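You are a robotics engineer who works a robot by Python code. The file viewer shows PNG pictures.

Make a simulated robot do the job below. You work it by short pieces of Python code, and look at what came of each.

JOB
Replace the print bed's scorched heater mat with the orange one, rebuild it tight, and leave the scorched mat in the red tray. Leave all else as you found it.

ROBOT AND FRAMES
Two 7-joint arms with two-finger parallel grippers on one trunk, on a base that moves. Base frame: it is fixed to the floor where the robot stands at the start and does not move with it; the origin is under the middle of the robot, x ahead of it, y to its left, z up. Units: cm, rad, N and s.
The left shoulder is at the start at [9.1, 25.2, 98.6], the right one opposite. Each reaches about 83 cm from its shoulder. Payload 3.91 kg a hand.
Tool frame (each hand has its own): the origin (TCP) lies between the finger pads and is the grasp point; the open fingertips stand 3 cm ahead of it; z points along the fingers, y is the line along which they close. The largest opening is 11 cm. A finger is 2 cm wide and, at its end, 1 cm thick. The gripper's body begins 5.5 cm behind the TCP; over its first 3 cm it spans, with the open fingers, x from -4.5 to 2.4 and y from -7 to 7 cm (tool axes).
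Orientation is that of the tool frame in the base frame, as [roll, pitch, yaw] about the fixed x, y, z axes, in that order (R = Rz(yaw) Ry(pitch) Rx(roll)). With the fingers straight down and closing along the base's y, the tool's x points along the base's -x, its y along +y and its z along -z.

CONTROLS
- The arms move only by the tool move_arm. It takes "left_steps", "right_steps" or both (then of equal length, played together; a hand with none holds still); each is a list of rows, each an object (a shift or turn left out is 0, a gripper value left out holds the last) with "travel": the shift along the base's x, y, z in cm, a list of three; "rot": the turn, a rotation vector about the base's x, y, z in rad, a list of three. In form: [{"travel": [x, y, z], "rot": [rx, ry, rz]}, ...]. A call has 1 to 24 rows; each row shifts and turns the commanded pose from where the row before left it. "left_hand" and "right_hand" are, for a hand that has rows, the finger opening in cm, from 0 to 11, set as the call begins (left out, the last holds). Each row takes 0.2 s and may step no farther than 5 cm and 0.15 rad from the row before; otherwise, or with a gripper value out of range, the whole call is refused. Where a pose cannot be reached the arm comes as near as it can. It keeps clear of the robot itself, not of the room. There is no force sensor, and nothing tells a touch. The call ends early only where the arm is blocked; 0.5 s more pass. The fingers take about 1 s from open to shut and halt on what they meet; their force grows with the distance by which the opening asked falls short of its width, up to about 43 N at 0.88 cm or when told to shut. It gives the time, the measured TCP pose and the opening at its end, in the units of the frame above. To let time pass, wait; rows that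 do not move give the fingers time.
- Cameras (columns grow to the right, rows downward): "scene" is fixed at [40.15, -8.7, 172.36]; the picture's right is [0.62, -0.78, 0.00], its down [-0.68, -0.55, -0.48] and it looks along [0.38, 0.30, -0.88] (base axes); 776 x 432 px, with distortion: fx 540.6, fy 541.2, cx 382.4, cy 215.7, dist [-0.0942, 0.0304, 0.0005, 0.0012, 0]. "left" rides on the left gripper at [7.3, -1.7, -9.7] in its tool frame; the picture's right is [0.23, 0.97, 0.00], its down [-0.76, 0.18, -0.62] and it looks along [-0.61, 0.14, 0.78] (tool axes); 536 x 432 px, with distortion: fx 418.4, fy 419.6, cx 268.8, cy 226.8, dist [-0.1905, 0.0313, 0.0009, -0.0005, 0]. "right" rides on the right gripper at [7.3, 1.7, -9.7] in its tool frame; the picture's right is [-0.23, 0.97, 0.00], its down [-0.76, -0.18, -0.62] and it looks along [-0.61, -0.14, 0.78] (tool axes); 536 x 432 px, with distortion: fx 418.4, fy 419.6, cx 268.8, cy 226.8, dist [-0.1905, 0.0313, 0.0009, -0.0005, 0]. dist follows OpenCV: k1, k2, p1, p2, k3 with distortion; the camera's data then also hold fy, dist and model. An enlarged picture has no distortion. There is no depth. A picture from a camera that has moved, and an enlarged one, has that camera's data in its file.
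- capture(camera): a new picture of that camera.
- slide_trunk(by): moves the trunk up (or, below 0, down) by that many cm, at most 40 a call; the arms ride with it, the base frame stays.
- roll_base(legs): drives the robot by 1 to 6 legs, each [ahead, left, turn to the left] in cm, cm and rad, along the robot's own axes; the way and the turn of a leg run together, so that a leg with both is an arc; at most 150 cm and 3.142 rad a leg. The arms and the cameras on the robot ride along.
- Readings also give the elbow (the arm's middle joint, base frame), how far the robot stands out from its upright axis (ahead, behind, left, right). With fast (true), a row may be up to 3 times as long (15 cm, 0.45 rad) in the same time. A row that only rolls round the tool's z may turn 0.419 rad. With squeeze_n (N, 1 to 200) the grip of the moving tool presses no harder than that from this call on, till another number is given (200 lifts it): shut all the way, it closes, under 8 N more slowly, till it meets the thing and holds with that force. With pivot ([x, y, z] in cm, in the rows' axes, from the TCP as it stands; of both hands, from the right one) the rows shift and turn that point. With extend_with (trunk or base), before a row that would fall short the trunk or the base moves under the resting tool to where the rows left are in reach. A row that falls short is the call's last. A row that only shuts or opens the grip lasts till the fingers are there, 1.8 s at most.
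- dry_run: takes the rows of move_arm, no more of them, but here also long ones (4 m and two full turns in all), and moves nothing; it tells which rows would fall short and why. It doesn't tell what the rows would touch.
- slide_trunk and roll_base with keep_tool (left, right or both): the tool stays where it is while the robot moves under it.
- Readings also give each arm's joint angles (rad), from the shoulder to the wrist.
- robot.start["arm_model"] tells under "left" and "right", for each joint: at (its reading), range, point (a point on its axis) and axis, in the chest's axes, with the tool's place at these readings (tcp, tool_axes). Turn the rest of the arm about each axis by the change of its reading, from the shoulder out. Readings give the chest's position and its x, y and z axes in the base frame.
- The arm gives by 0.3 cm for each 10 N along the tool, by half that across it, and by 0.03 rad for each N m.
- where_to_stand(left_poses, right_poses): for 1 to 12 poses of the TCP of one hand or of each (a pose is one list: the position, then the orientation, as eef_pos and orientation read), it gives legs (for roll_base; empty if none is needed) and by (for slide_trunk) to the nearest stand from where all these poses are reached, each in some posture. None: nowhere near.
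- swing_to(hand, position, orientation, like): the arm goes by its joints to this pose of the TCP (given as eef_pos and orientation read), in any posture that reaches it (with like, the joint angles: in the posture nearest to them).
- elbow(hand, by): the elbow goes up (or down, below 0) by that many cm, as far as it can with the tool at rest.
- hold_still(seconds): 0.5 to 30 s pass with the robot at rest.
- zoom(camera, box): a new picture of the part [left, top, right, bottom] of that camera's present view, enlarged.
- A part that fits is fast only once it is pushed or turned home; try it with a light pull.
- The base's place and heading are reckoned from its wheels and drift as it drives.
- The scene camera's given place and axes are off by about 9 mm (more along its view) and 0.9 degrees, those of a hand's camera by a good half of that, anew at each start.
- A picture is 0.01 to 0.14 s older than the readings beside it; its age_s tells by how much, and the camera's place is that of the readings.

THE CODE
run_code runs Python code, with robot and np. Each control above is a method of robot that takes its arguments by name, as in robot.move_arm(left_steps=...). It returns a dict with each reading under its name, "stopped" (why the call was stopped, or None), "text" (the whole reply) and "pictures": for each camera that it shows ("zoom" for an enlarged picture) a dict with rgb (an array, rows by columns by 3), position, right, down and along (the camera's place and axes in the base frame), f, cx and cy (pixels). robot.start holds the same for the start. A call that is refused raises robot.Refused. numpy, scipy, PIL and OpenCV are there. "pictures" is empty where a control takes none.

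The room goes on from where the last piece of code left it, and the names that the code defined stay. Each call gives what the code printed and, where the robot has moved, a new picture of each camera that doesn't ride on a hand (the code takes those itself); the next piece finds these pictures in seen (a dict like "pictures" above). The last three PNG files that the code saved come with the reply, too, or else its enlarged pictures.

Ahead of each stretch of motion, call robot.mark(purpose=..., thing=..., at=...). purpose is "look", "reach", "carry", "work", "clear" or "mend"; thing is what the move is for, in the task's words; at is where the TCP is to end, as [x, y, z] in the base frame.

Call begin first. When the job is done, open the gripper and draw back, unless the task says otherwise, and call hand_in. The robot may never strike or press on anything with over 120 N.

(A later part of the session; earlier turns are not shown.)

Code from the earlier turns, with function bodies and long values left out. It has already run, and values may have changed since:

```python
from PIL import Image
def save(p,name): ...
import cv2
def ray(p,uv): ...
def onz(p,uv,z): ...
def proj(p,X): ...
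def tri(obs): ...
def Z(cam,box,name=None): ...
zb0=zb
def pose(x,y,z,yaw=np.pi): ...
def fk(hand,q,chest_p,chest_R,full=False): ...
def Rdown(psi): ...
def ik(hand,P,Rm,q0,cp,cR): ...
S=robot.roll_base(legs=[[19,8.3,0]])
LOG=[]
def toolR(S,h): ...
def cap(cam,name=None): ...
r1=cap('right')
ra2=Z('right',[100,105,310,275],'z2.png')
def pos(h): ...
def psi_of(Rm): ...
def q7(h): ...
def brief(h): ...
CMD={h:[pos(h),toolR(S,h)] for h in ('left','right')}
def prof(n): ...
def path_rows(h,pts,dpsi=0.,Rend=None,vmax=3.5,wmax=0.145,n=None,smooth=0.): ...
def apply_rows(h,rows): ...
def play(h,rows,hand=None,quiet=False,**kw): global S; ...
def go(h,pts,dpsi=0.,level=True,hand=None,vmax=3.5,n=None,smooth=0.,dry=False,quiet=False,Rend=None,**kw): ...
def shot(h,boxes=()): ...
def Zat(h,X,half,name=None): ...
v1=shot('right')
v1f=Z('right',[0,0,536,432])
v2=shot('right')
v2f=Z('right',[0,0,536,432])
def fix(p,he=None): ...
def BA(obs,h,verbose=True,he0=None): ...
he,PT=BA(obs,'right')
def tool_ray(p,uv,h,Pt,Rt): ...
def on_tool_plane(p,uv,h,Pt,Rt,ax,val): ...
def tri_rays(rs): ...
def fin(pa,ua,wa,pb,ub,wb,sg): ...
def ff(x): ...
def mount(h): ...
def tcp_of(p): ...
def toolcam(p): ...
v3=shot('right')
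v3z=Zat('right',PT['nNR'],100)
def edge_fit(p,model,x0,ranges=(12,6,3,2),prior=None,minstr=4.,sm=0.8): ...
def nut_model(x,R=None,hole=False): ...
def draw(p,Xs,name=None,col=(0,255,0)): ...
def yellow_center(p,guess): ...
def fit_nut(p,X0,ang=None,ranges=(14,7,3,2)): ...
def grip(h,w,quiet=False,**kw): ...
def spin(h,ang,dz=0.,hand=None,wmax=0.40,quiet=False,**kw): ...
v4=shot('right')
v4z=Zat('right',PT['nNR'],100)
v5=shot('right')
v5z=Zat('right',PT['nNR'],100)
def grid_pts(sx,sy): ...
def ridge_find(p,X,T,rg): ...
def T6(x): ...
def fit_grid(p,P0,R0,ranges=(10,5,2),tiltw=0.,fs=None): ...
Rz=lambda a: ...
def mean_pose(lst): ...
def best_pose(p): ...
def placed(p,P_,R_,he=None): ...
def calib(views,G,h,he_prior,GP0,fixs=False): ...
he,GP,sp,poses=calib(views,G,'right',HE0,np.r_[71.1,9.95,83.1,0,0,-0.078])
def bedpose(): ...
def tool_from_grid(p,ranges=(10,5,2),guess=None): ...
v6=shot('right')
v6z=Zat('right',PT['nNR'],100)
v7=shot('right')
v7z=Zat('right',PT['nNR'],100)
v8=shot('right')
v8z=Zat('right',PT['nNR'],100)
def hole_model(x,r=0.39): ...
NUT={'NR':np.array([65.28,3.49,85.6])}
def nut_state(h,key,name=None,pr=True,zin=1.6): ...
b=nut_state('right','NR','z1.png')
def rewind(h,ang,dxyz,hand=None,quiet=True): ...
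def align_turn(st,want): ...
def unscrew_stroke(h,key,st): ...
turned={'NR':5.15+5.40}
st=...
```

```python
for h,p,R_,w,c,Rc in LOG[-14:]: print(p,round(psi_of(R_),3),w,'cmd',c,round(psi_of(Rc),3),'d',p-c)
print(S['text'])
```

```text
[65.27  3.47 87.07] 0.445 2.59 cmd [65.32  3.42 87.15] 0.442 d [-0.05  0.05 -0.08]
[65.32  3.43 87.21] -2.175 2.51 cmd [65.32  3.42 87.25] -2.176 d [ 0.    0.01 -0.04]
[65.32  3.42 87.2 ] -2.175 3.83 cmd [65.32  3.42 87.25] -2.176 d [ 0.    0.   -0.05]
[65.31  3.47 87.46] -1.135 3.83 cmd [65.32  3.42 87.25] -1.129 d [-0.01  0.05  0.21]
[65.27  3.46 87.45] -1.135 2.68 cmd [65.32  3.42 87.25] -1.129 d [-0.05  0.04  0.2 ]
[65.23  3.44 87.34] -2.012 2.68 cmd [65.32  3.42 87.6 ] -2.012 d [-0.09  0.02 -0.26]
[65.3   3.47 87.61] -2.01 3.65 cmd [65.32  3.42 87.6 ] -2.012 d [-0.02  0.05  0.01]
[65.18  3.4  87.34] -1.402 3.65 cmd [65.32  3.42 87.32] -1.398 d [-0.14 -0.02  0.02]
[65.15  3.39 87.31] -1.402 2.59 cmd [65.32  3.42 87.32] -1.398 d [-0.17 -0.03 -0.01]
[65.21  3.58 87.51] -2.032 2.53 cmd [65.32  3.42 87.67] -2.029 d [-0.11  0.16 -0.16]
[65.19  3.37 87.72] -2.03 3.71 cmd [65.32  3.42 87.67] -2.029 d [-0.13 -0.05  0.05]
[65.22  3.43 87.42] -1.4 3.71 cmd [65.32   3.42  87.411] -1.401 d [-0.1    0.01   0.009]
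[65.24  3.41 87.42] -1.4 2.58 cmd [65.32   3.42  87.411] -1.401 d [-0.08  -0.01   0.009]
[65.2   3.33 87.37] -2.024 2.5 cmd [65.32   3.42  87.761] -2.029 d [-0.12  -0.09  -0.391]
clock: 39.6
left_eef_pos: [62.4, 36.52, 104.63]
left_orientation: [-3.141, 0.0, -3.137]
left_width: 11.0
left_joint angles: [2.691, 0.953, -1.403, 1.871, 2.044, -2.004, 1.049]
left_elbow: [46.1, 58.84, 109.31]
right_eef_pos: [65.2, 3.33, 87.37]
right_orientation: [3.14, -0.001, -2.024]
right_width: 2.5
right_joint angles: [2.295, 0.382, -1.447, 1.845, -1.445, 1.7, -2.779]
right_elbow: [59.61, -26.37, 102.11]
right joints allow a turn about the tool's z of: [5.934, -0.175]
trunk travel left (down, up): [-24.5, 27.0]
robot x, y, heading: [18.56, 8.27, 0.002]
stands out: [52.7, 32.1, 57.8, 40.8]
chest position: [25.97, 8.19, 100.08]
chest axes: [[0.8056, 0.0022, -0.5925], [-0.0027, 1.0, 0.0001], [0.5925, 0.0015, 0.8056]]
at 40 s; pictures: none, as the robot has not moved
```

```python
def unscrew_stroke(h,key,st,dz=0.33):
    grip(h,3.7,quiet=True)
    a=align_turn(st,-(2.72-q7(h))/0.984)
    if q7(h)-a*0.984>2.93: a+=np.pi/6
    rewind(h,a,np.r_[NUT[key][:2],st['top']+1.5]-CMD[h][0])
    grip(h,0,quiet=True)
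    ang=(q7(h)+2.78)/0.984
    spin(h,ang,dz=dz,quiet=True)
    print(f'stroke: back {a:.2f} turn {ang:.2f} q7 {q7(h):.2f} read lag {pos(h)[2]-CMD[h][0][2]:.2f}')
    st=nut_state(h,key,'z1.png');st['ang']=ang
    return st
for i in range(3):
    st=unscrew_stroke('right','NR',st);turned['NR']+=st['ang']
    if st['P'][2]-CMD['right'][0][2]>-0.1: print('free?');break
print(turned)
```

```text
stroke: back -5.36 turn 5.37 q7 -2.79 read lag -0.24
  tool [65.303  3.505 87.576] lag [ 0.023  0.015 -0.254] n=47 | nut top 86.401 side [-0.01   0.008] ang 9.1 inhand [-0.258 -0.037] w=2.51 inl=0.84
stroke: back -5.66 turn 5.65 q7 -2.78 read lag -0.40
  tool [65.282  3.532 87.851] lag [ 0.002  0.042 -0.38 ] n=47 | nut top 86.354 side [-0.035  0.028] ang -6.5 inhand [-0.027  0.01 ] w=2.52 inl=0.7
stroke: back -5.38 turn 5.40 q7 -2.79 read lag -0.43
  tool [65.337  3.468 87.679] lag [ 0.057 -0.022 -0.505] n=46 | nut top 86.235 side [ 0.03  -0.023] ang 7.5 inhand [-0.079 -0.003] w=2.49 inl=0.79
{'NR': 38.266463414634146}
at 64 s; pictures: scene, z1.png
```

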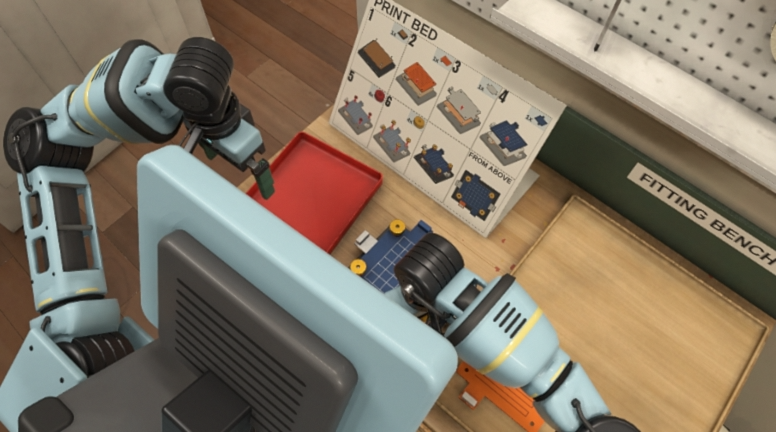

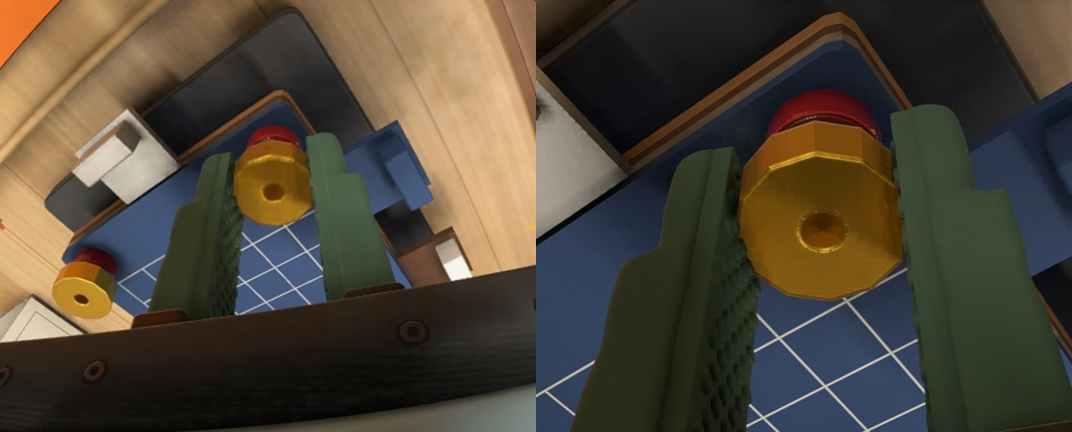

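```python
for h,p,R_,w,c,Rc in LOG[-13:]: print(p,round(psi_of(R_),3),R_[:2,2],w,'cmd',c,round(psi_of(Rc),3),'d',p-c)
z=Z('right',[225,115,325,235],'z1.png')
z=Z('left',[0,0,130,200],'z2.png')
```

```text
[65.2   3.33 87.37] -2.024 [-0.002 -0.   ] 2.5 cmd [65.32   3.42  87.761] -2.029 d [-0.12  -0.09  -0.391]
[65.35  3.46 87.63] -2.028 [-0.001  0.   ] 3.68 cmd [65.32   3.42  87.761] -2.029 d [ 0.03   0.04  -0.131]
[65.28  3.54 87.22] -1.107 [ 0.002 -0.   ] 3.68 cmd [65.28   3.49  87.499] -1.105 d [-0.     0.05  -0.279]
[65.25  3.51 87.27] -1.107 [-0.003 -0.003] 2.58 cmd [65.28   3.49  87.499] -1.105 d [-0.03   0.02  -0.229]
[65.31  3.53 87.59] -2.02 [-0.004  0.001] 2.51 cmd [65.28   3.49  87.829] -2.021 d [ 0.03   0.04  -0.239]
[65.34  3.52 87.59] -2.02 [-0.004  0.001] 3.71 cmd [65.28   3.49  87.829] -2.021 d [ 0.06   0.03  -0.239]
[65.31  3.54 87.7 ] -1.397 [-0.001  0.001] 3.71 cmd [65.28   3.49  87.901] -1.394 d [ 0.03   0.05  -0.201]
[65.3   3.55 87.7 ] -1.391 [0.    0.003] 2.54 cmd [65.28   3.49  87.901] -1.394 d [ 0.02   0.06  -0.201]
[65.22  3.6  87.83] -2.026 [-0.001  0.002] 2.52 cmd [65.28   3.49  88.231] -2.03 d [-0.06   0.11  -0.401]
[65.23  3.6  87.83] -2.026 [-0.001  0.002] 3.68 cmd [65.28   3.49  88.231] -2.03 d [-0.05   0.11  -0.401]
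[65.26  3.66 87.58] -1.134 [-0.002 -0.003] 3.68 cmd [65.28   3.49  87.854] -1.131 d [-0.02   0.17  -0.274]
[65.24  3.64 87.57] -1.134 [-0.002 -0.003] 2.49 cmd [65.28   3.49  87.854] -1.131 d [-0.04   0.15  -0.284]
[65.27  3.5  87.75] -2.017 [-0.005  0.005] 2.49 cmd [65.28   3.49  88.184] -2.018 d [-0.01   0.01  -0.434]
at 64 s; pictures: z1.png, z2.png
```

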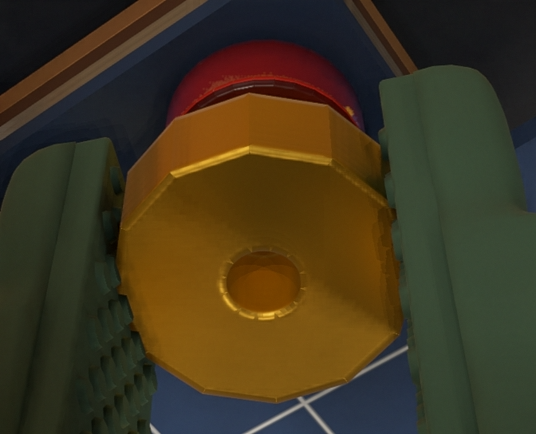

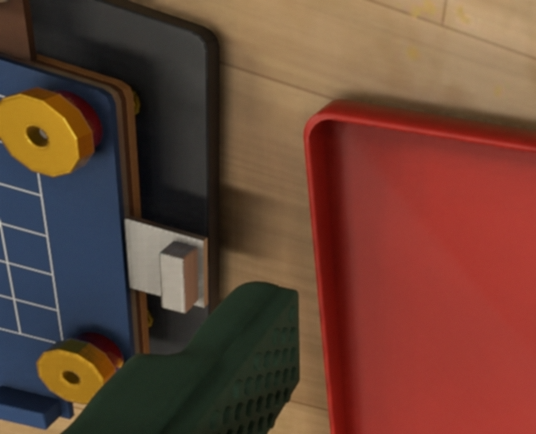

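```python
go('right',CMD['right'][0]+[0,0,0.4],level=False)
st=nut_state('right','NR','z1.png')
```

```text
right p=[65.25  3.53 88.12] psi=-2.021 tilt=(-0.0019,0.0043) w=2.49 q=[ 2.318  0.379 -1.436  1.836 -1.422  1.709 -2.786] stop=None t=64.0 | err [-0.03   0.04  -0.464] [ 0.004  0.002 -0.003]
  tool [65.335  3.484 87.984] lag [ 0.055 -0.006 -0.6  ] n=51 | nut top 86.553 side [ 0.028 -0.022] ang 7.8 inhand [-0.075 -0.011] w=2.49 inl=0.87
at 64 s; pictures: scene, z1.png
```

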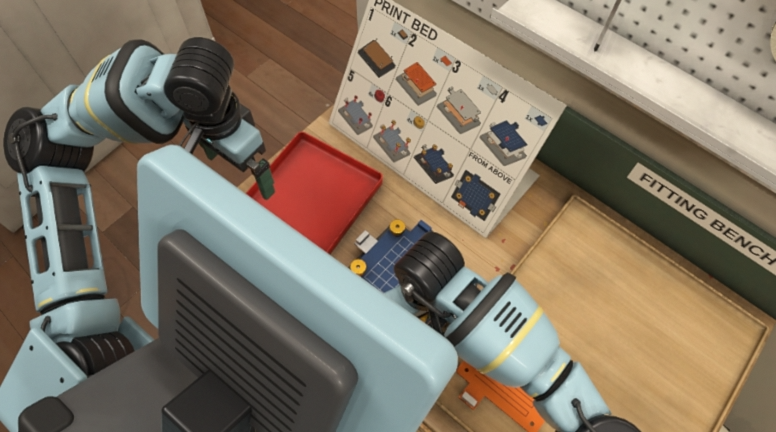

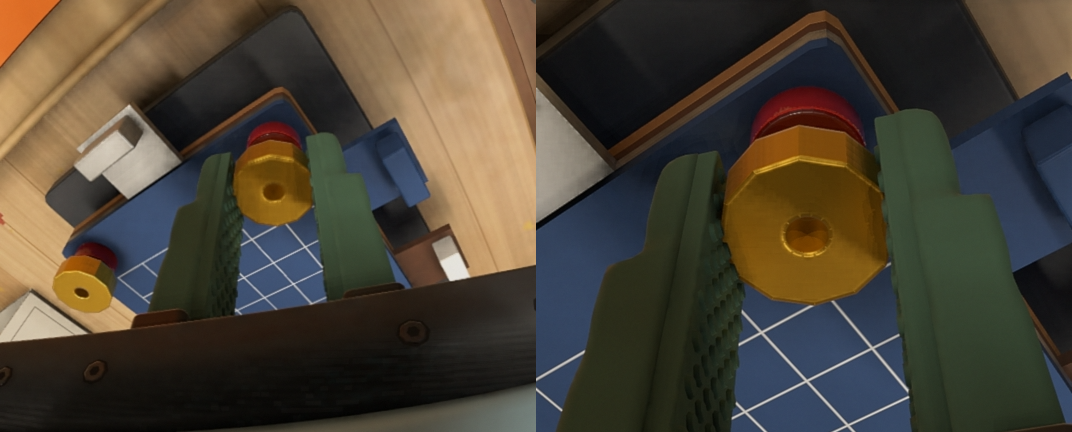

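```python
pr1=poses[0];pv1=poses[1];pv2=poses[2];pv5=poses[5]
A=placed(ra2,*pr1);B=placed(v1,*pv1);C=placed(v2,*pv2);D=placed(v5,*pv5)
hNL=tri([(A,(411.5,142)),(B,(292,177)),(C,(450,69)),(D,(475.5,172))]);hNR=tri([(A,(83.5,187)),(B,(299,291))]);print(hNL,hNR)
zt=hNL[0][2]
MH={k:onz(A,uv,zt) for k,uv in dict(NL=(411.5,142),NR=(83.5,187),FL=(450,342),FR=(164,375)).items()};print(MH)
print(np.linalg.norm(MH['NL']-MH['NR']),np.linalg.norm(MH['NL']-MH['FL']))
im=cv2.resize(ra2['rgb'][20:170,330:470],None,fx=5,fy=5,interpolation=cv2.INTER_CUBIC)
X=onz(A,(400,111.5),zt)
for dz in (0,.2,.3,.4,.5): print(dz,(proj(A,X-[0,0,dz])[0]-[330,20])*5)
Image.fromarray(im).save('z1.png')
for uv in [(300,84),(322,300),(318,200)]: print('rim',onz(placed(r1,*pr1),uv,zt+0.5))
Pg,Rg=bedpose();loc=Rg.T@(NUT['NR']-Pg);print(loc)
for k,sg in dict(FR=(-1,1),FL=(-1,-1),NL=(1,-1)).items(): NUT[k]=np.r_[(Pg+Rg@(loc*np.r_[sg,1]))[:2],85.6]
print(NUT)
print(onz(B,(468.5,63),85.6),onz(C,(11,119),85.6))
```

```text
(array([64.568, -7.641, 78.846]), [0.01, 0.054, 0.064, 0.006]) (array([ 63.707, -21.231,  78.769]), [0.02, 0.02])
{'NL': array([64.563, -7.632, 78.846]), 'NR': array([ 63.651, -21.172,  78.846]), 'FL': array([74.933, -8.32 , 78.846]), 'FR': array([ 73.996, -21.861,  78.846])}
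13.570903347367869 10.393375070580996
0 [350.  457.5]
0.2 [350.804 445.553]
0.3 [351.204 439.615]
0.4 [351.603 433.701]
0.5 [351.999 427.81 ]
rim [58.026 -2.496 79.346]
rim [85.528 -4.641 79.346]
rim [70.397 -2.892 79.346]
[-5.172 -6.753  2.211]
{'NR': array([65.28,  3.49, 85.6 ]), 'FR': array([75.595,  2.73 , 85.6  ]), 'FL': array([76.588, 16.199, 85.6  ]), 'NL': array([66.272, 16.959, 85.6  ])}
[75.657  2.73  85.6  ] [66.191 17.02  85.6  ]
at 64 s; pictures: z1.png
```

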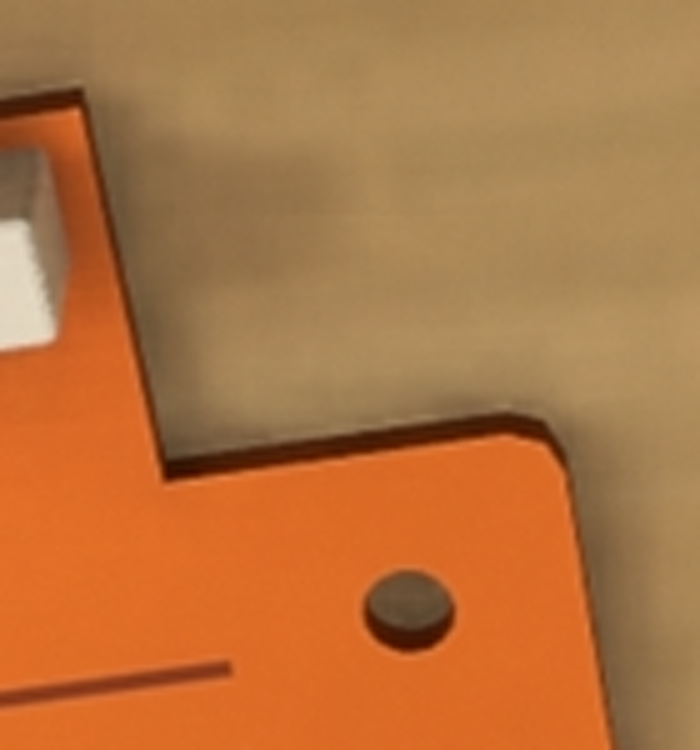

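```python
FLOOR=78.46
def sync(h,P=None):
    CMD[h][0]=np.array(best_pose(shot(h))[0] if P is None else P,float)
CMD['right'][0][2]=88.05
PARK={'nNR':np.array([80.3,-9.]),'nFR':np.array([80.3,-14.]),'nFL':np.array([80.3,-19.]),'nNL':np.array([80.3,-24.]),
      'sNR':np.array([84.3,-9.]),'sFR':np.array([84.3,-14.]),'sFL':np.array([84.3,-19.]),'sNL':np.array([84.3,-24.])}
def turn_to(h,psi_unwrapped_q7=None): pass
def dpsi_to(h,psi,q7want):
    """turn that ends at heading psi with joint 7 nearest q7want"""
    d=psi-psi_of(CMD[h][1]);k=np.round((-(q7want-q7(h))-d)/(2*np.pi));return d+2*np.pi*k
xy=PARK['nNR'];robot.mark(purpose='carry',thing='near right nut',at=[*xy,81.6])
p0=CMD['right'][0]
go('right',[[p0[0],p0[1],90.5],[*xy,87],[*xy,81.6]],dpsi=dpsi_to('right',np.pi-0.15,-1.9),smooth=3,vmax=3.0)
p=shot('right');print(tcp_of(p)[0]);save(p,'z1.png')
```

```text
right p=[80.27 -9.02 81.65] psi=2.988 tilt=(-0.0011,-0.0004) w=2.49 q=[ 2.217  0.503 -1.531  1.367 -1.569  1.618 -2.121] stop=None t=66.5 | err [-0.03 -0.02  0.05] [-0.     0.001 -0.004]
[80.451 -8.824 81.671]
at 67 s; pictures: scene, z1.png
```

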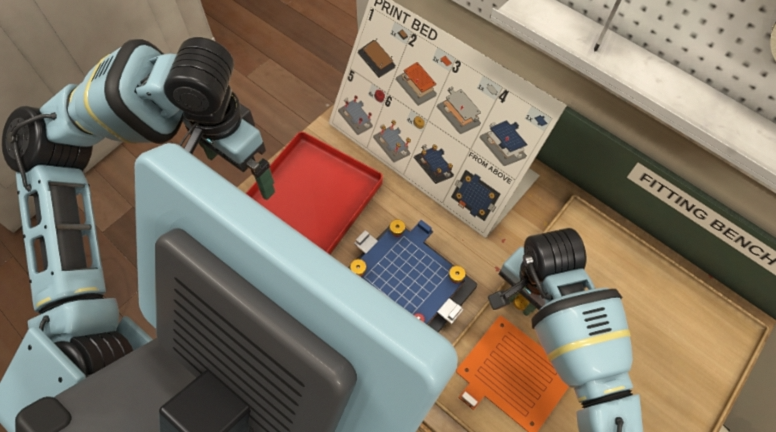

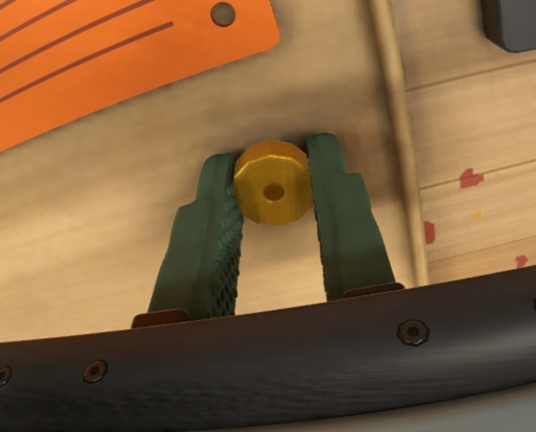

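```python
robot.mark(purpose='clear',thing='near right nut',at=[*xy,86])
pa=Zat('right',pos('right')+[0,0,-1.6],100)
grip('right',3.9)
pb=Zat('right',pos('right')+[0,0,-1.6],100)
xa,qa=fit_nut(toolcam(pa),np.array([-0.15,0,1.6]),None,ranges=(10,5,2));xb,qb=fit_nut(toolcam(pb),np.array([-0.15,0,1.9]),None,ranges=(10,5,2))
print(xa,qa,xb,qb)
print(onz(toolcam(pa),proj(toolcam(pa),xa[:3])[0],1.5),onz(toolcam(pb),proj(toolcam(pb),xb[:3])[0],1.5))
PARKINFO={'nNR':dict(P=CMD['right'][0].copy(),R=CMD['right'][1].copy(),pic=pb,x=xb)}
c=NUT['NR'];robot.mark(purpose='reach',thing='near right red spacer',at=[c[0],c[1],86.65])
go('right',[[*xy,87],[c[0],c[1],91],[c[0],c[1],86.65]],dpsi=-1.45,smooth=3,vmax=3.0)
p=shot('right');pz=Zat('right',pos('right')+[0,0,-2.2],90)
P_,R_,g=tool_from_grid(p,guess=tuple(CMD['right']));print(P_,g and g['n'])
Image.fromarray(np.hstack([pa['rgb'],pb['rgb']])).save('z1.png')
Image.fromarray(np.hstack([p['rgb'],pz['rgb'][:432]])).save('z2.png')
```

```text
right p=[80.28 -9.02 81.66] psi=2.989 tilt=(-0.0019,0.0009) w=3.9 q=[ 2.217  0.503 -1.531  1.367 -1.569  1.62  -2.122] stop=None t=67.1 | err [-0.02 -0.02  0.06] [ 0.001  0.002 -0.003]
[-0.061 -0.013  1.59   0.124] {'n': 59, 'N': 72, 'med': 0.31, 'inl': 0.86} [0.094 0.046 1.846 0.092] {'n': 64, 'N': 72, 'med': 0.7, 'inl': 0.62}
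[-0.002 -0.     1.5  ] [0.309 0.092 1.5  ]
right p=[65.25  3.56 86.67] psi=1.543 tilt=(0.0036,0.0019) w=3.9 q=[ 2.377  0.386 -1.553  1.848 -1.4    1.602 -0.073] stop=None t=69.8 | err [-0.03  0.07  0.02] [ 0.002 -0.004  0.001]
[65.264  3.575 86.581] 79
at 70 s; pictures: scene, z1.png, z2.png
```

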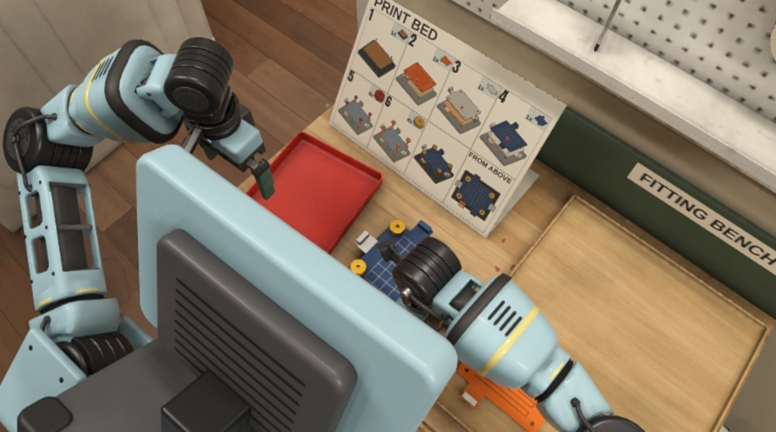

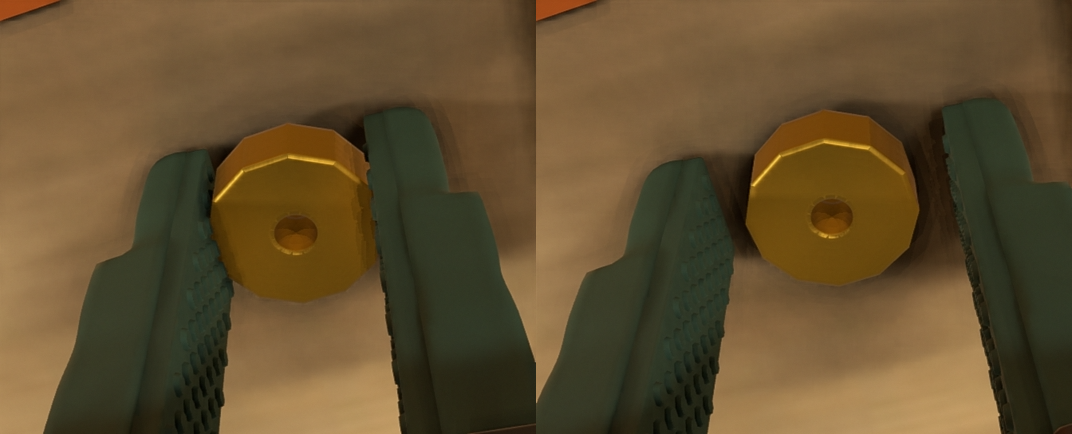

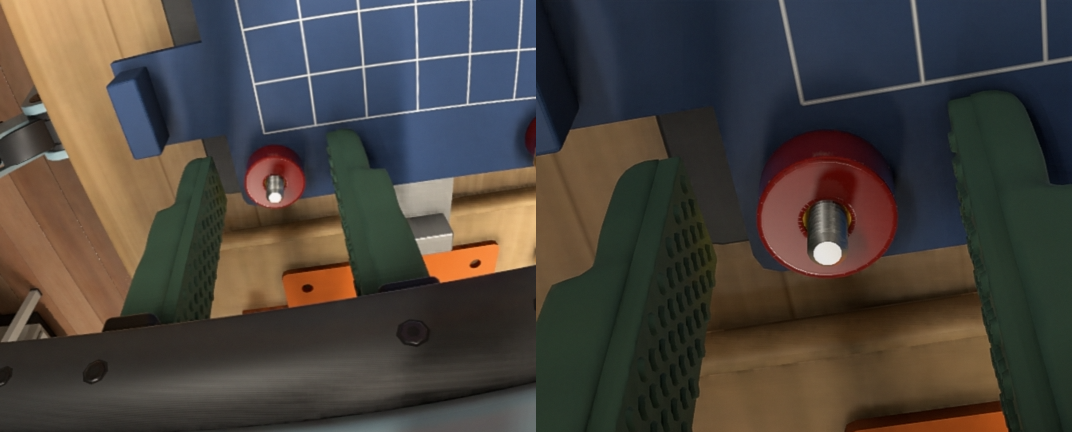

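```python
q_=placed(pz,P_,R_);c=NUT['NR']
def ztop(q_,uv,c):
    o,d=ray(q_,uv);t=((c-o)[:2]@d[:2])/(d[:2]@d[:2]);return o+t*d
print('stud top',ztop(q_,(291,252),c),'spacer top',ztop(q_,(291,216),c))
zs=ztop(q_,(291,216),c)[2]
print('r',np.linalg.norm(onz(q_,(221,217),zs)-onz(q_,(361,213),zs))/2,'hole',np.linalg.norm(onz(q_,(266,219),zs)-onz(q_,(317,219),zs)),'stud',np.linalg.norm(onz(q_,(272,225),zs+.2)-onz(q_,(312,225),zs+.2)))
grip('right',0)
sa=Zat('right',pos('right')+[0,0,-2.2],90)
xy=PARK['sNR'];robot.mark(purpose='carry',thing='near right red spacer',at=[*xy,81.8])
go('right',[[c[0],c[1],91.5],[*xy,87],[*xy,81.8]],dpsi=-1.45,smooth=2.5,vmax=3.0)
sb=Zat('right',pos('right')+[0,0,-2.2],90);p=shot('right')
Image.fromarray(np.hstack([sa['rgb'],sb['rgb']])).save('z1.png');save(p,'z2.png')
```

```text
stud top [65.28   3.49  85.182] spacer top [65.287  3.488 84.224]
r 1.0400753912205292 hole 0.7597588112571066 stud 0.588817369242271
right p=[65.26  3.55 86.67] psi=1.543 tilt=(0.0036,0.0019) w=1.96 q=[ 2.377  0.386 -1.553  1.848 -1.4    1.602 -0.073] stop=None t=70.3 | err [-0.02  0.06  0.02] [ 0.002 -0.004  0.001]
right p=[84.36 -8.96 81.85] psi=0.090 tilt=(-0.0050,0.0001) w=1.96 q=[ 2.293  0.394 -1.669  1.119 -1.468  1.553  0.634] stop=None t=73.3 | err [0.06 0.04 0.05] [ 0.     0.005 -0.002]
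at 73 s; pictures: scene, z1.png, z2.png
```

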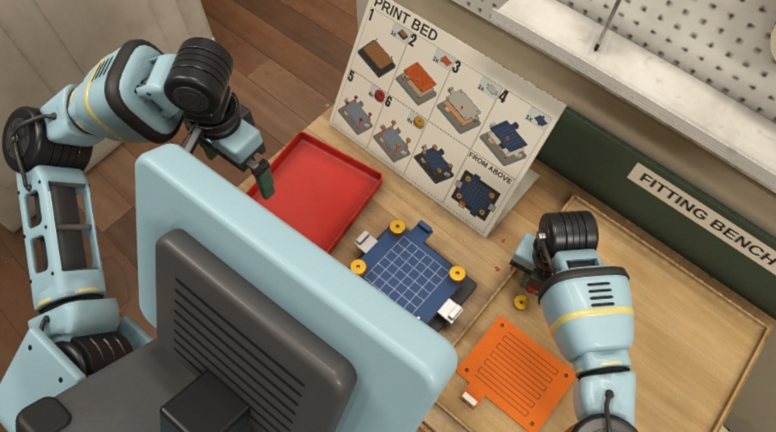

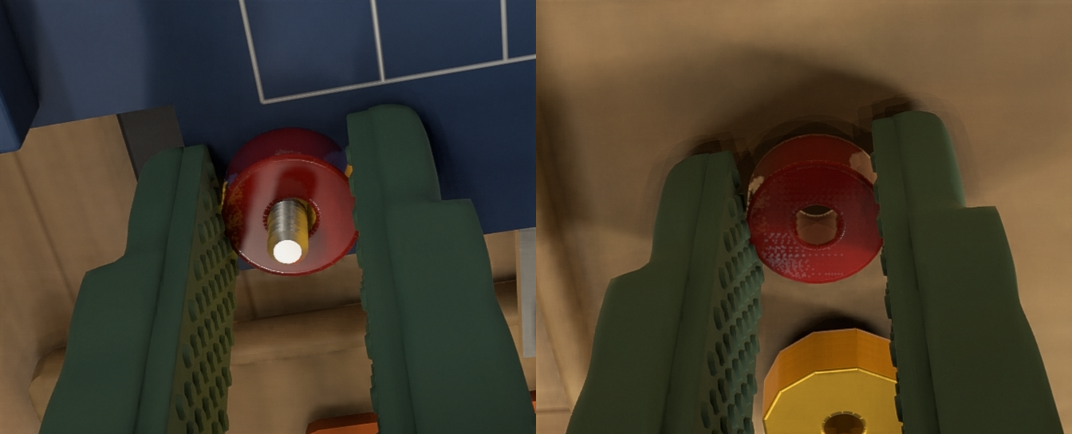

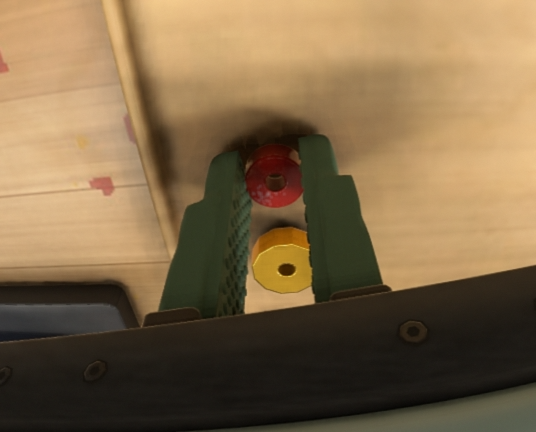

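```python
robot.mark(purpose='clear',thing='near right red spacer',at=[*xy,86])
grip('right',3.7)
sc_=Zat('right',pos('right')+[0,0,-2.2],90)
PARKINFO['sNR']=dict(P=CMD['right'][0].copy(),R=CMD['right'][1].copy(),pic=sc_)
tc=toolcam(pb);X=onz(tc,(289,143),1.97)
for hh in (1.1,1.2,1.3,1.4): print(hh,proj(tc,X+[0,0,hh]))
PH={}
for n,uv in dict(NL=(254,169),FL=(360,59),FR=(522,186),NR=(418,305)).items():
    x,q=fit_nut(zb0,onz(zb0,uv,86.0),None,ranges=(4,2,1.5));PH[n]=x[3];print(n,np.degrees(x[3]),q)
x,q=fit_nut(placed(v1f,*pv1),NUT['FR'],None,ranges=(4,2,1.5));print('FR',x,np.degrees(x[3]),q)
x,q=fit_nut(placed(v1f,*pv1),NUT['NR'],None,ranges=(4,2,1.5));print('NR',x,np.degrees(x[3]),q)
x,q=fit_nut(placed(v2f,*pv2),NUT['NL'],None,ranges=(4,2,1.5));print('NL',x,np.degrees(x[3]),q)
Image.fromarray(np.hstack([sb['rgb'],sc_['rgb']])).save('z1.png')
```

```text
right p=[84.36 -8.95 81.85] psi=0.090 tilt=(-0.0050,0.0001) w=3.67 q=[ 2.293  0.394 -1.669  1.121 -1.468  1.553  0.634] stop=None t=73.8 | err [0.06 0.05 0.05] [ 0.     0.005 -0.002]
1.1 [[289.061 110.909]]
1.2 [[289.066 108.187]]
1.3 [[289.071 105.495]]
1.4 [[289.076 102.832]]
NL 4.849164961941859 {'n': 72, 'N': 72, 'med': 0.17, 'inl': 1.0}
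FL 5.9215823566340795 {'n': 72, 'N': 72, 'med': 0.17, 'inl': 1.0}
FR 6.876855785945584 {'n': 72, 'N': 72, 'med': 0.15, 'inl': 1.0}
NR 8.561221671381428 {'n': 72, 'N': 72, 'med': 0.14, 'inl': 1.0}
FR [75.391  2.903 86.247  0.144] 8.262057743935667 {'n': 68, 'N': 72, 'med': 0.21, 'inl': 0.94}
NR [65.251  3.439 85.514  0.137] 7.82720707383933 {'n': 72, 'N': 72, 'med': 0.12, 'inl': 1.0}
NL [66.083 17.408 85.07   0.187] 10.699884816805543 {'n': 70, 'N': 72, 'med': 0.2, 'inl': 1.0}
at 74 s; pictures: scene, z1.png
```

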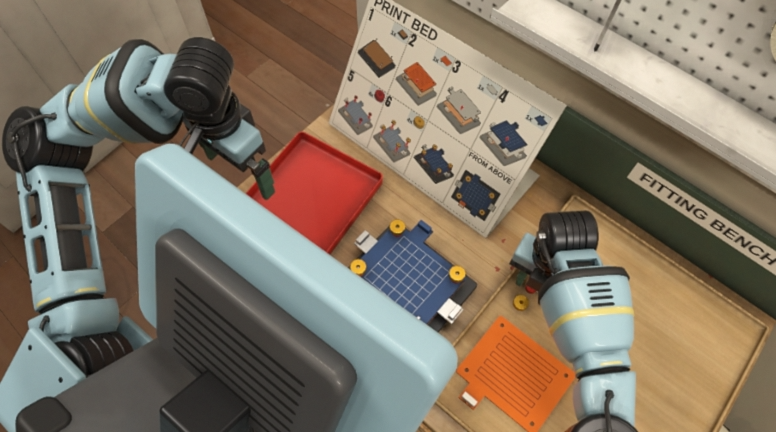

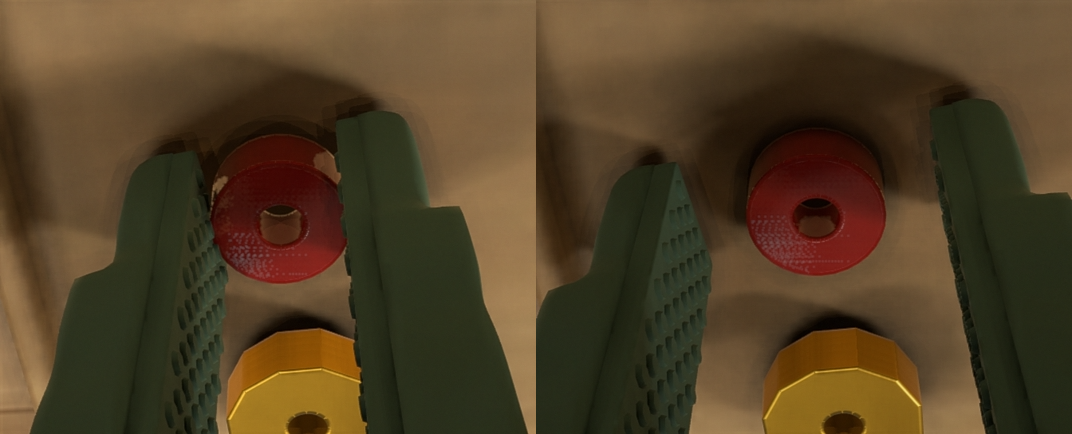

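```python
def tool_from_grid(p,ranges=(10,5,2),guess=None,tiltw=40):
    P_,R_=best_pose(p) if guess is None else guess
    Pg,Rg=bedpose()
    g=fit_grid(toolcam(p),R_.T@(Pg-P_),R_.T@Rg,ranges,tiltw=tiltw)
    if g is None: return None,None,None
    Rt=Rg@g['R'].T;return Pg-Rt@g['P'],Rt,g
def approach_nut(key,psi,q7want=2.75):
    c=NUT[key];robot.mark(purpose='reach',thing=NAME[key]+' nut',at=[c[0],c[1],87.25])
    p0=CMD['right'][0]
    go('right',[[p0[0],p0[1],87.5],[c[0],c[1],91.5],[c[0],c[1],87.25]],dpsi=dpsi_to('right',psi,q7want),smooth=3,vmax=3.0,hand=4.0)
    return nut_state('right',key,'z1.png',zin=1.7)
NAME=dict(NR='near right',FR='far right',FL='far left',NL='near left')
st=approach_nut('FR',np.radians(-96.5))
print([l for l in S['text'].split('\n') if 'allow' in l])
```

```text
right p=[75.69  2.8  87.41] psi=-1.681 tilt=(0.0026,-0.0003) w=3.98 q=[ 2.501  0.283 -1.751  1.421 -1.283  1.522  2.791] stop=None t=77.1 | err [0.095 0.07  0.16 ] [-0.    -0.003  0.003]
  tool [75.701  2.835 87.312] lag [0.105 0.105 0.062] n=105 | nut top 85.716 side [ 0.064 -0.022] ang 12.7 inhand [0.123 0.03 ] w=3.98 inl=0.79
["right joints allow a turn about the tool's z of: [0.175, -5.76]"]
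at 77 s; pictures: scene, z1.png
```

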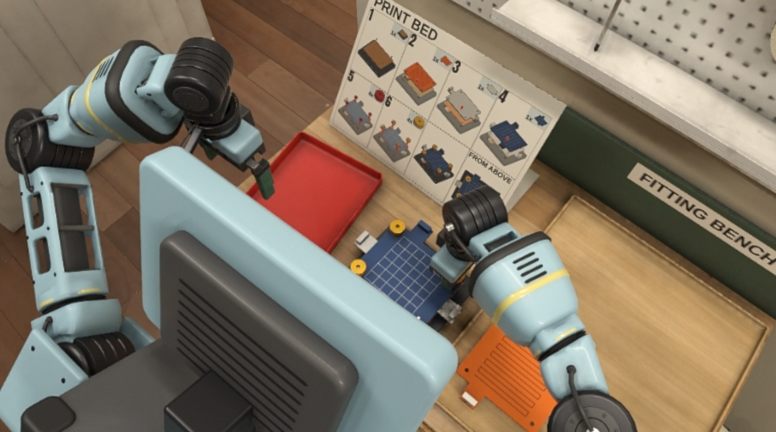

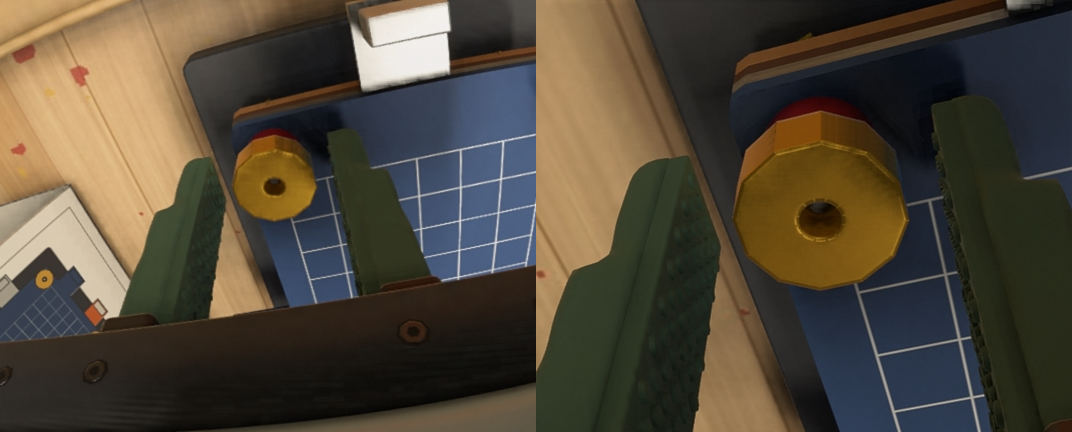

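```python
PITCH=0.11/(2*np.pi)
def nut_xy(st,top):
    return onz(placed(st['pz'],st['P'],st['R']),st['uv'],top)
def unscrew(key,st,nst=5,top=85.55,h='right'):
    NUT[key][:2]=nut_xy(st,top)[:2];print('nut at',NUT[key])
    CMD[h][0]=st['P'].copy()
    robot.mark(purpose='work',thing=NAME[key]+' nut: unscrew',at=[*NUT[key][:2],87.9])
    tot=0
    for i in range(nst):
        if i>0:
            grip(h,3.7,quiet=True)
            st=nut_state(h,key,pr=False,zin=1.7)
            if st['P'] is not None and np.linalg.norm(st['P']-CMD[h][0])<0.5: CMD[h][0]=CMD[h][0]+(st['P']-CMD[h][0])*[0.4,0.4,0.8]
            else: print('no sync',st['P'])
            a=align_turn(st,-(2.72-q7(h))/0.984)
            if q7(h)-a*0.984>2.93: a+=np.pi/6
            rewind(h,a,np.r_[NUT[key][:2],top+tot*PITCH+(1.85 if i==nst-1 else 1.7)]-CMD[h][0])
        grip(h,0,quiet=True)
        ang=(q7(h)+2.78)/0.984
        s0=nut_state(h,key,pr=False,zin=1.7)
        spin(h,ang,dz=ang*PITCH+(0.25 if i==nst-1 else 0),quiet=True);tot+=ang
        print(f'stroke {i+1}: turn {ang:.2f} total {tot/2/np.pi:.2f} turns; start top {s0.get("top",0):.2f} ang {np.degrees(s0["x"][3]):.0f} z {s0["P"][2]:.2f}')
        st=nut_state(h,key,'z1.png',zin=1.7)
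    return st
st=unscrew('FR',st)
```

```text
nut at [75.693  2.81  85.6  ]
stroke 1: turn 5.66 total 0.90 turns; start top 85.54 ang 13 z 87.29
  tool [75.723  2.778 87.411] lag [ 0.023 -0.057  0.   ] n=148 | nut top 85.603 side [ 0.034 -0.05 ] ang 12.7 inhand [0.143 0.021] w=2.65 inl=0.87
stroke 2: turn 5.74 total 1.81 turns; start top 85.64 ang 14 z 87.32
  tool [75.679  2.724 87.432] lag [-0.014 -0.086 -0.017] n=151 | nut top 85.702 side [ 0.035 -0.051] ang 9.1 inhand [0.027 0.009] w=2.53 inl=0.85
stroke 3: turn 5.66 total 2.71 turns; start top 85.71 ang -14 z 87.34
  tool [75.66   2.704 87.47 ] lag [-0.033 -0.106 -0.079] n=150 | nut top 85.785 side [ 0.032 -0.046] ang -8.5 inhand [-0.036  0.007] w=2.51 inl=0.93
stroke 4: turn 5.36 total 3.57 turns; start top 85.72 ang -14 z 87.47
  tool [75.651  2.702 87.578] lag [-0.043 -0.108 -0.064] n=152 | nut top 85.875 side [ 0.033 -0.046] ang 10.1 inhand [-0.032  0.007] w=2.51 inl=0.88
stroke 5: turn 5.67 total 4.47 turns; start top 85.95 ang 12 z 87.78
  tool [75.67   2.813 88.067] lag [-0.023  0.003 -0.075] n=164 | nut top 86.237 side [-0.001  0.001] ang -4.2 inhand [0.134 0.02 ] w=2.48 inl=0.72
at 115 s; pictures: scene, z1.png
```

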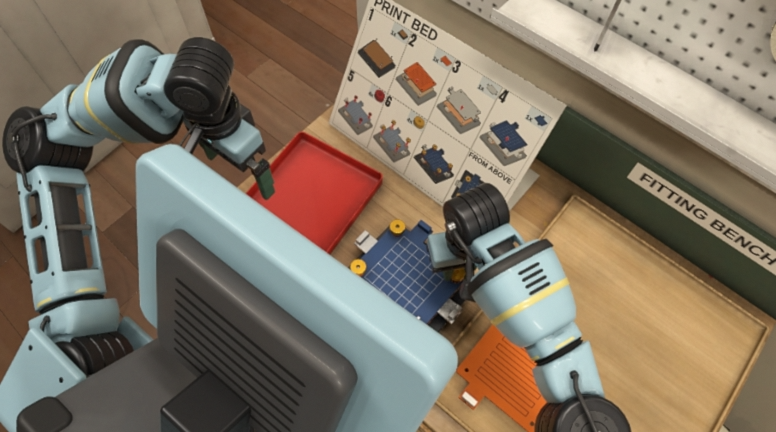

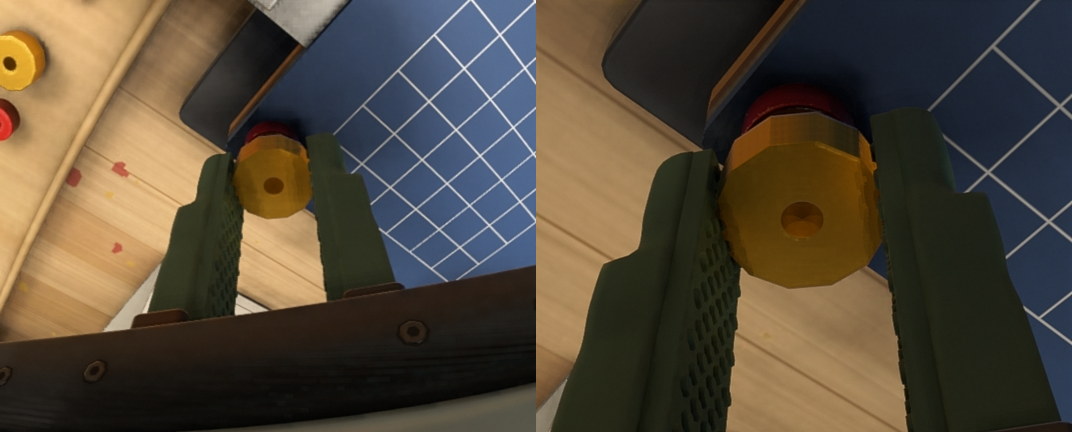

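```python
def red_model(x,r=1.04):
    a=np.linspace(0,2*np.pi,48,endpoint=False);return np.stack([np.cos(a),np.sin(a),0*a],1)*r+x[:3],np.stack([-np.sin(a),np.cos(a),0*a],1)
def park_nut_and_spacer(key,st,h='right'):
    CMD[h][0]=CMD[h][0]+(st['P']-CMD[h][0])*0.6
    xy=PARK['n'+key];robot.mark(purpose='carry',thing=NAME[key]+' nut',at=[*xy,81.55])
    p0=CMD[h][0]
    go(h,[[p0[0],p0[1],91.5],[*xy,88],[*xy,81.55]],dpsi=dpsi_to(h,np.pi-0.15,-2.1),smooth=2.5,vmax=3.0)
    assert S[h+'_width']>2.2
    robot.mark(purpose='clear',thing=NAME[key]+' nut',at=[*xy,87])
    grip(h,3.8,quiet=True)
    pb=Zat(h,pos(h)+[0,0,-1.8],100)
    xb,qb=fit_nut(toolcam(pb),np.array([0,0,1.9]),None,ranges=(10,5,2));print('parked nut in tool',onz(toolcam(pb),proj(toolcam(pb),xb[:3])[0],1.92),qb)
    PARKINFO['n'+key]=dict(P=CMD[h][0].copy(),R=CMD[h][1].copy(),pic=pb,x=xb)
    c=NUT[key];robot.mark(purpose='reach',thing=NAME[key]+' red spacer',at=[c[0],c[1],86.6])
    go(h,[[*xy,88],[c[0],c[1],91.5],[c[0],c[1],86.6]],dpsi=-1.45,smooth=2.5,vmax=3.0)
    p=shot(h);pz=Zat(h,pos(h)+[0,0,-2.2],90)
    P_,R_,g=tool_from_grid(p,guess=tuple(CMD[h]));print('tool',P_,g and g['n'])
    PARKINFO['stud'+key]=dict(P=P_,R=R_,pic=pz,p=p,cmd=CMD[h][0].copy())
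    Image.fromarray(np.hstack([pb['rgb'],pz['rgb']])).save('z1.png')
    if P_ is not None: assert np.linalg.norm(P_[:2]-c[:2])<0.35 and abs(P_[2]-86.6)<0.3
    grip(h,0)
    assert 1.8<S[h+'_width']<2.2
    xy=PARK['s'+key];robot.mark(purpose='carry',thing=NAME[key]+' red spacer',at=[*xy,81.65])
    go(h,[[c[0],c[1],92],[*xy,88],[*xy,81.65]],dpsi=-1.45,smooth=2.5,vmax=3.0)
    assert 1.8<S[h+'_width']<2.2
    robot.mark(purpose='clear',thing=NAME[key]+' red spacer',at=[*xy,87])
    grip(h,3.5,quiet=True)
    sc_=Zat(h,pos(h)+[0,0,-2.2],90);p=shot(h)
    PARKINFO['s'+key]=dict(P=CMD[h][0].copy(),R=CMD[h][1].copy(),pic=sc_)
    Image.fromarray(np.hstack([p['rgb'],sc_['rgb'][:432]])).save('z2.png')
park_nut_and_spacer('FR',st)
```

```text
right p=[ 80.36 -13.99  81.57] psi=2.995 tilt=(0.0011,0.0004) w=2.48 q=[ 2.229  0.618 -1.527  1.408 -1.566  1.627 -2.201] stop=None t=117.3 | err [0.06 0.01 0.02] [ 0.    -0.001  0.003]
parked nut in tool [0.041 0.023 1.92 ] {'n': 72, 'N': 72, 'med': 0.24, 'inl': 0.81}
right p=[75.54  2.71 86.61] psi=1.540 tilt=(0.0056,-0.0002) w=3.79 q=[ 2.33   0.3   -1.538  1.435 -1.468  1.651 -0.394] stop=None t=120.6 | err [-0.153 -0.1    0.01 ] [-0.    -0.006 -0.002]
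tool [75.594  2.773 86.546] 104
right p=[75.53  2.7  86.61] psi=1.540 tilt=(0.0036,-0.0001) w=1.97 q=[ 2.33   0.3   -1.538  1.435 -1.466  1.653 -0.394] stop=None t=121.2 | err [-0.163 -0.11   0.01 ] [-0.    -0.004 -0.002]
right p=[ 84.3  -14.    81.76] psi=0.093 tilt=(0.0004,-0.0046) w=1.96 q=[ 2.288  0.508 -1.641  1.173 -1.499  1.569  0.572] stop=None t=124.0 | err [0.   0.   0.11] [-0.005 -0.     0.001]
at 125 s; pictures: scene, z1.png, z2.png
```

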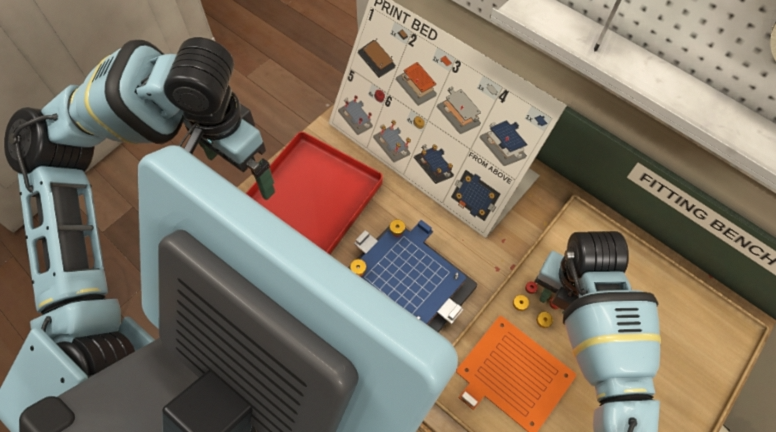

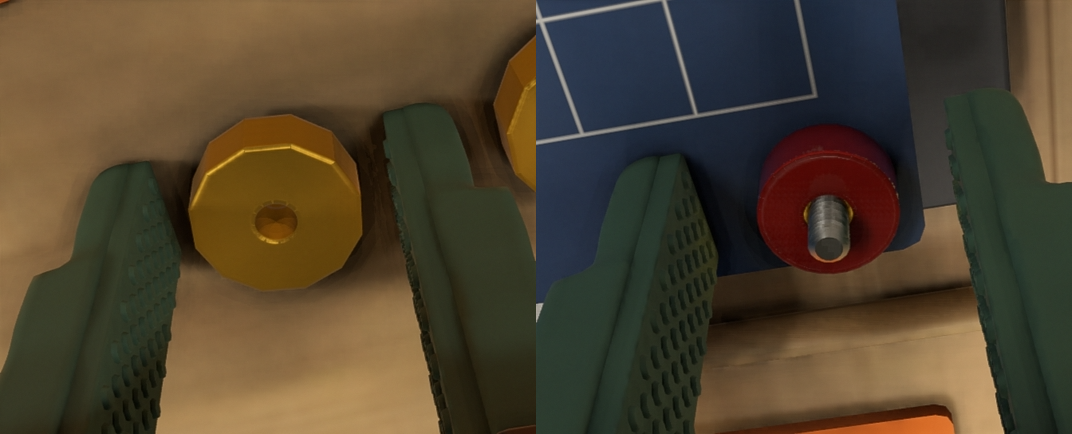

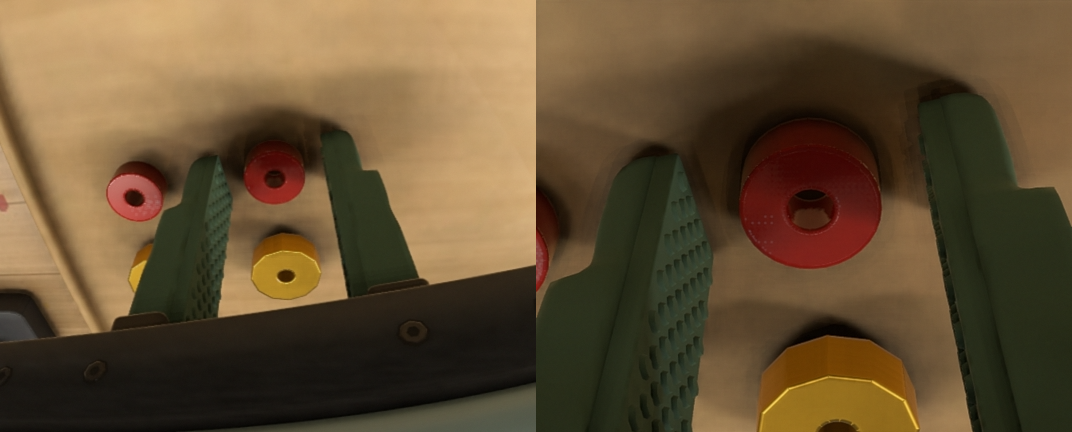

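```python
NUT['FL'][:2]+=[0.05,0.03]
st=approach_nut('FL',np.radians(-97.5))
print([l for l in S['text'].split('\n') if 'allow' in l])
print(robot.dry_run(right_steps=[{'rot':[0,0,2.8]},{'rot':[0,0,2.8]},{'travel':[0,0,4.5]}])['text'])
```

```text
right p=[76.5  16.17 87.12] psi=-1.706 tilt=(-0.0086,0.0002) w=3.97 q=[ 2.402 -0.134 -1.646  0.946 -1.351  1.604  2.786] stop=None t=128.1 | err [-0.138 -0.059 -0.13 ] [ 0.     0.009 -0.004]
  tool [76.649 16.256 87.089] lag [ 0.011  0.028 -0.161] n=69 | nut top 85.681 side [-0.019  0.007] ang 11.5 inhand [-0.109 -0.01 ] w=3.97 inl=1.0
["right joints allow a turn about the tool's z of: [0.175, -5.76]"]
every row is in reach
at 128 s; pictures: scene, z1.png
```

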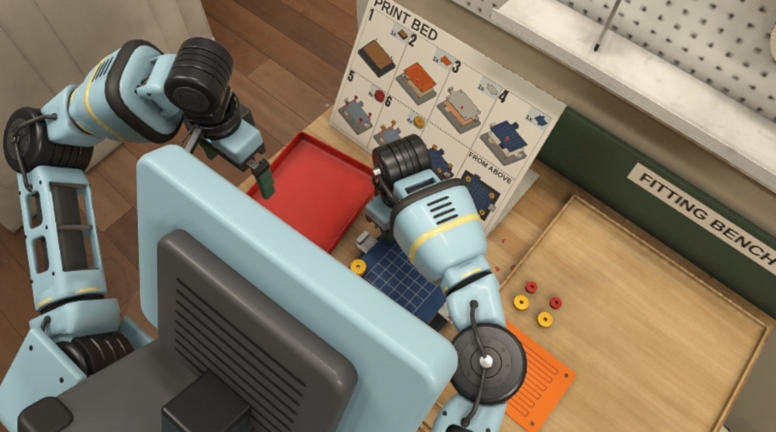

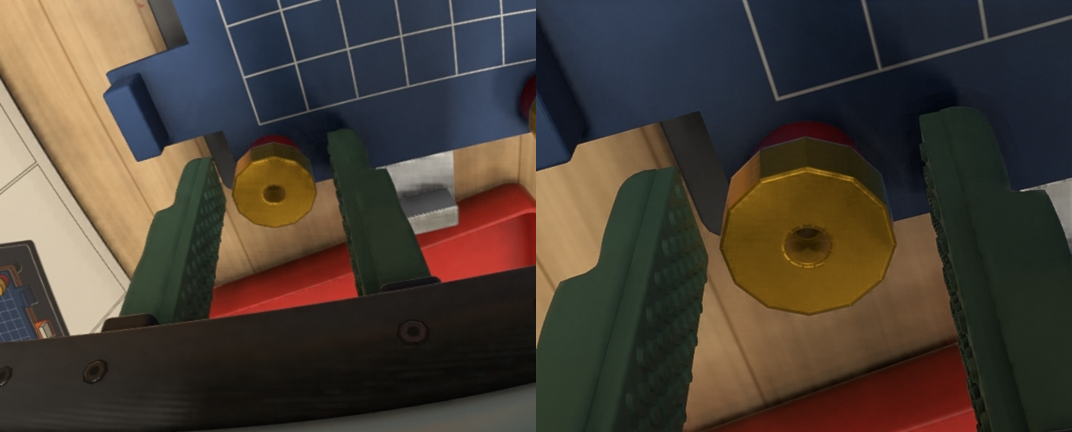

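```python
st=unscrew('FL',st)
```

```text
nut at [76.647 16.317 85.6  ]
stroke 1: turn 5.66 total 0.90 turns; start top 85.55 ang 10 z 87.11
  tool [76.641 16.232 87.212] lag [-0.008 -0.025  0.024] n=58 | nut top 85.663 side [ 0.027 -0.04 ] ang 11.3 inhand [-0.093 -0.001] w=2.69 inl=0.88
stroke 2: turn 5.70 total 1.81 turns; start top 85.70 ang 14 z 87.28
  tool [76.647 16.235 87.402] lag [ 0.001 -0.082 -0.047] n=57 | nut top 85.758 side [ 0.027 -0.04 ] ang 8.9 inhand [-0.021  0.013] w=2.51 inl=0.95
stroke 3: turn 5.65 total 2.71 turns; start top 85.72 ang -6 z 87.39
  tool [76.625 16.221 87.517] lag [-0.021 -0.096 -0.031] n=58 | nut top 85.849 side [ 0.027 -0.04 ] ang -6.7 inhand [-0.034  0.017] w=2.5 inl=0.84
stroke 4: turn 5.37 total 3.56 turns; start top 85.80 ang 14 z 87.57
  tool [76.714 16.303 87.67 ] lag [ 0.068 -0.014  0.028] n=53 | nut top 85.986 side [ 0.023 -0.035] ang 6.5 inhand [0.102 0.024] w=2.5 inl=0.65
stroke 5: turn 5.67 total 4.46 turns; start top 85.97 ang -14 z 87.66
  tool [76.614 16.301 88.042] lag [-0.033 -0.016 -0.099] n=54 | nut top 86.227 side [-0.006  0.009] ang -8.0 inhand [0.095 0.031] w=2.52 inl=0.83
at 166 s; pictures: scene, z1.png
```

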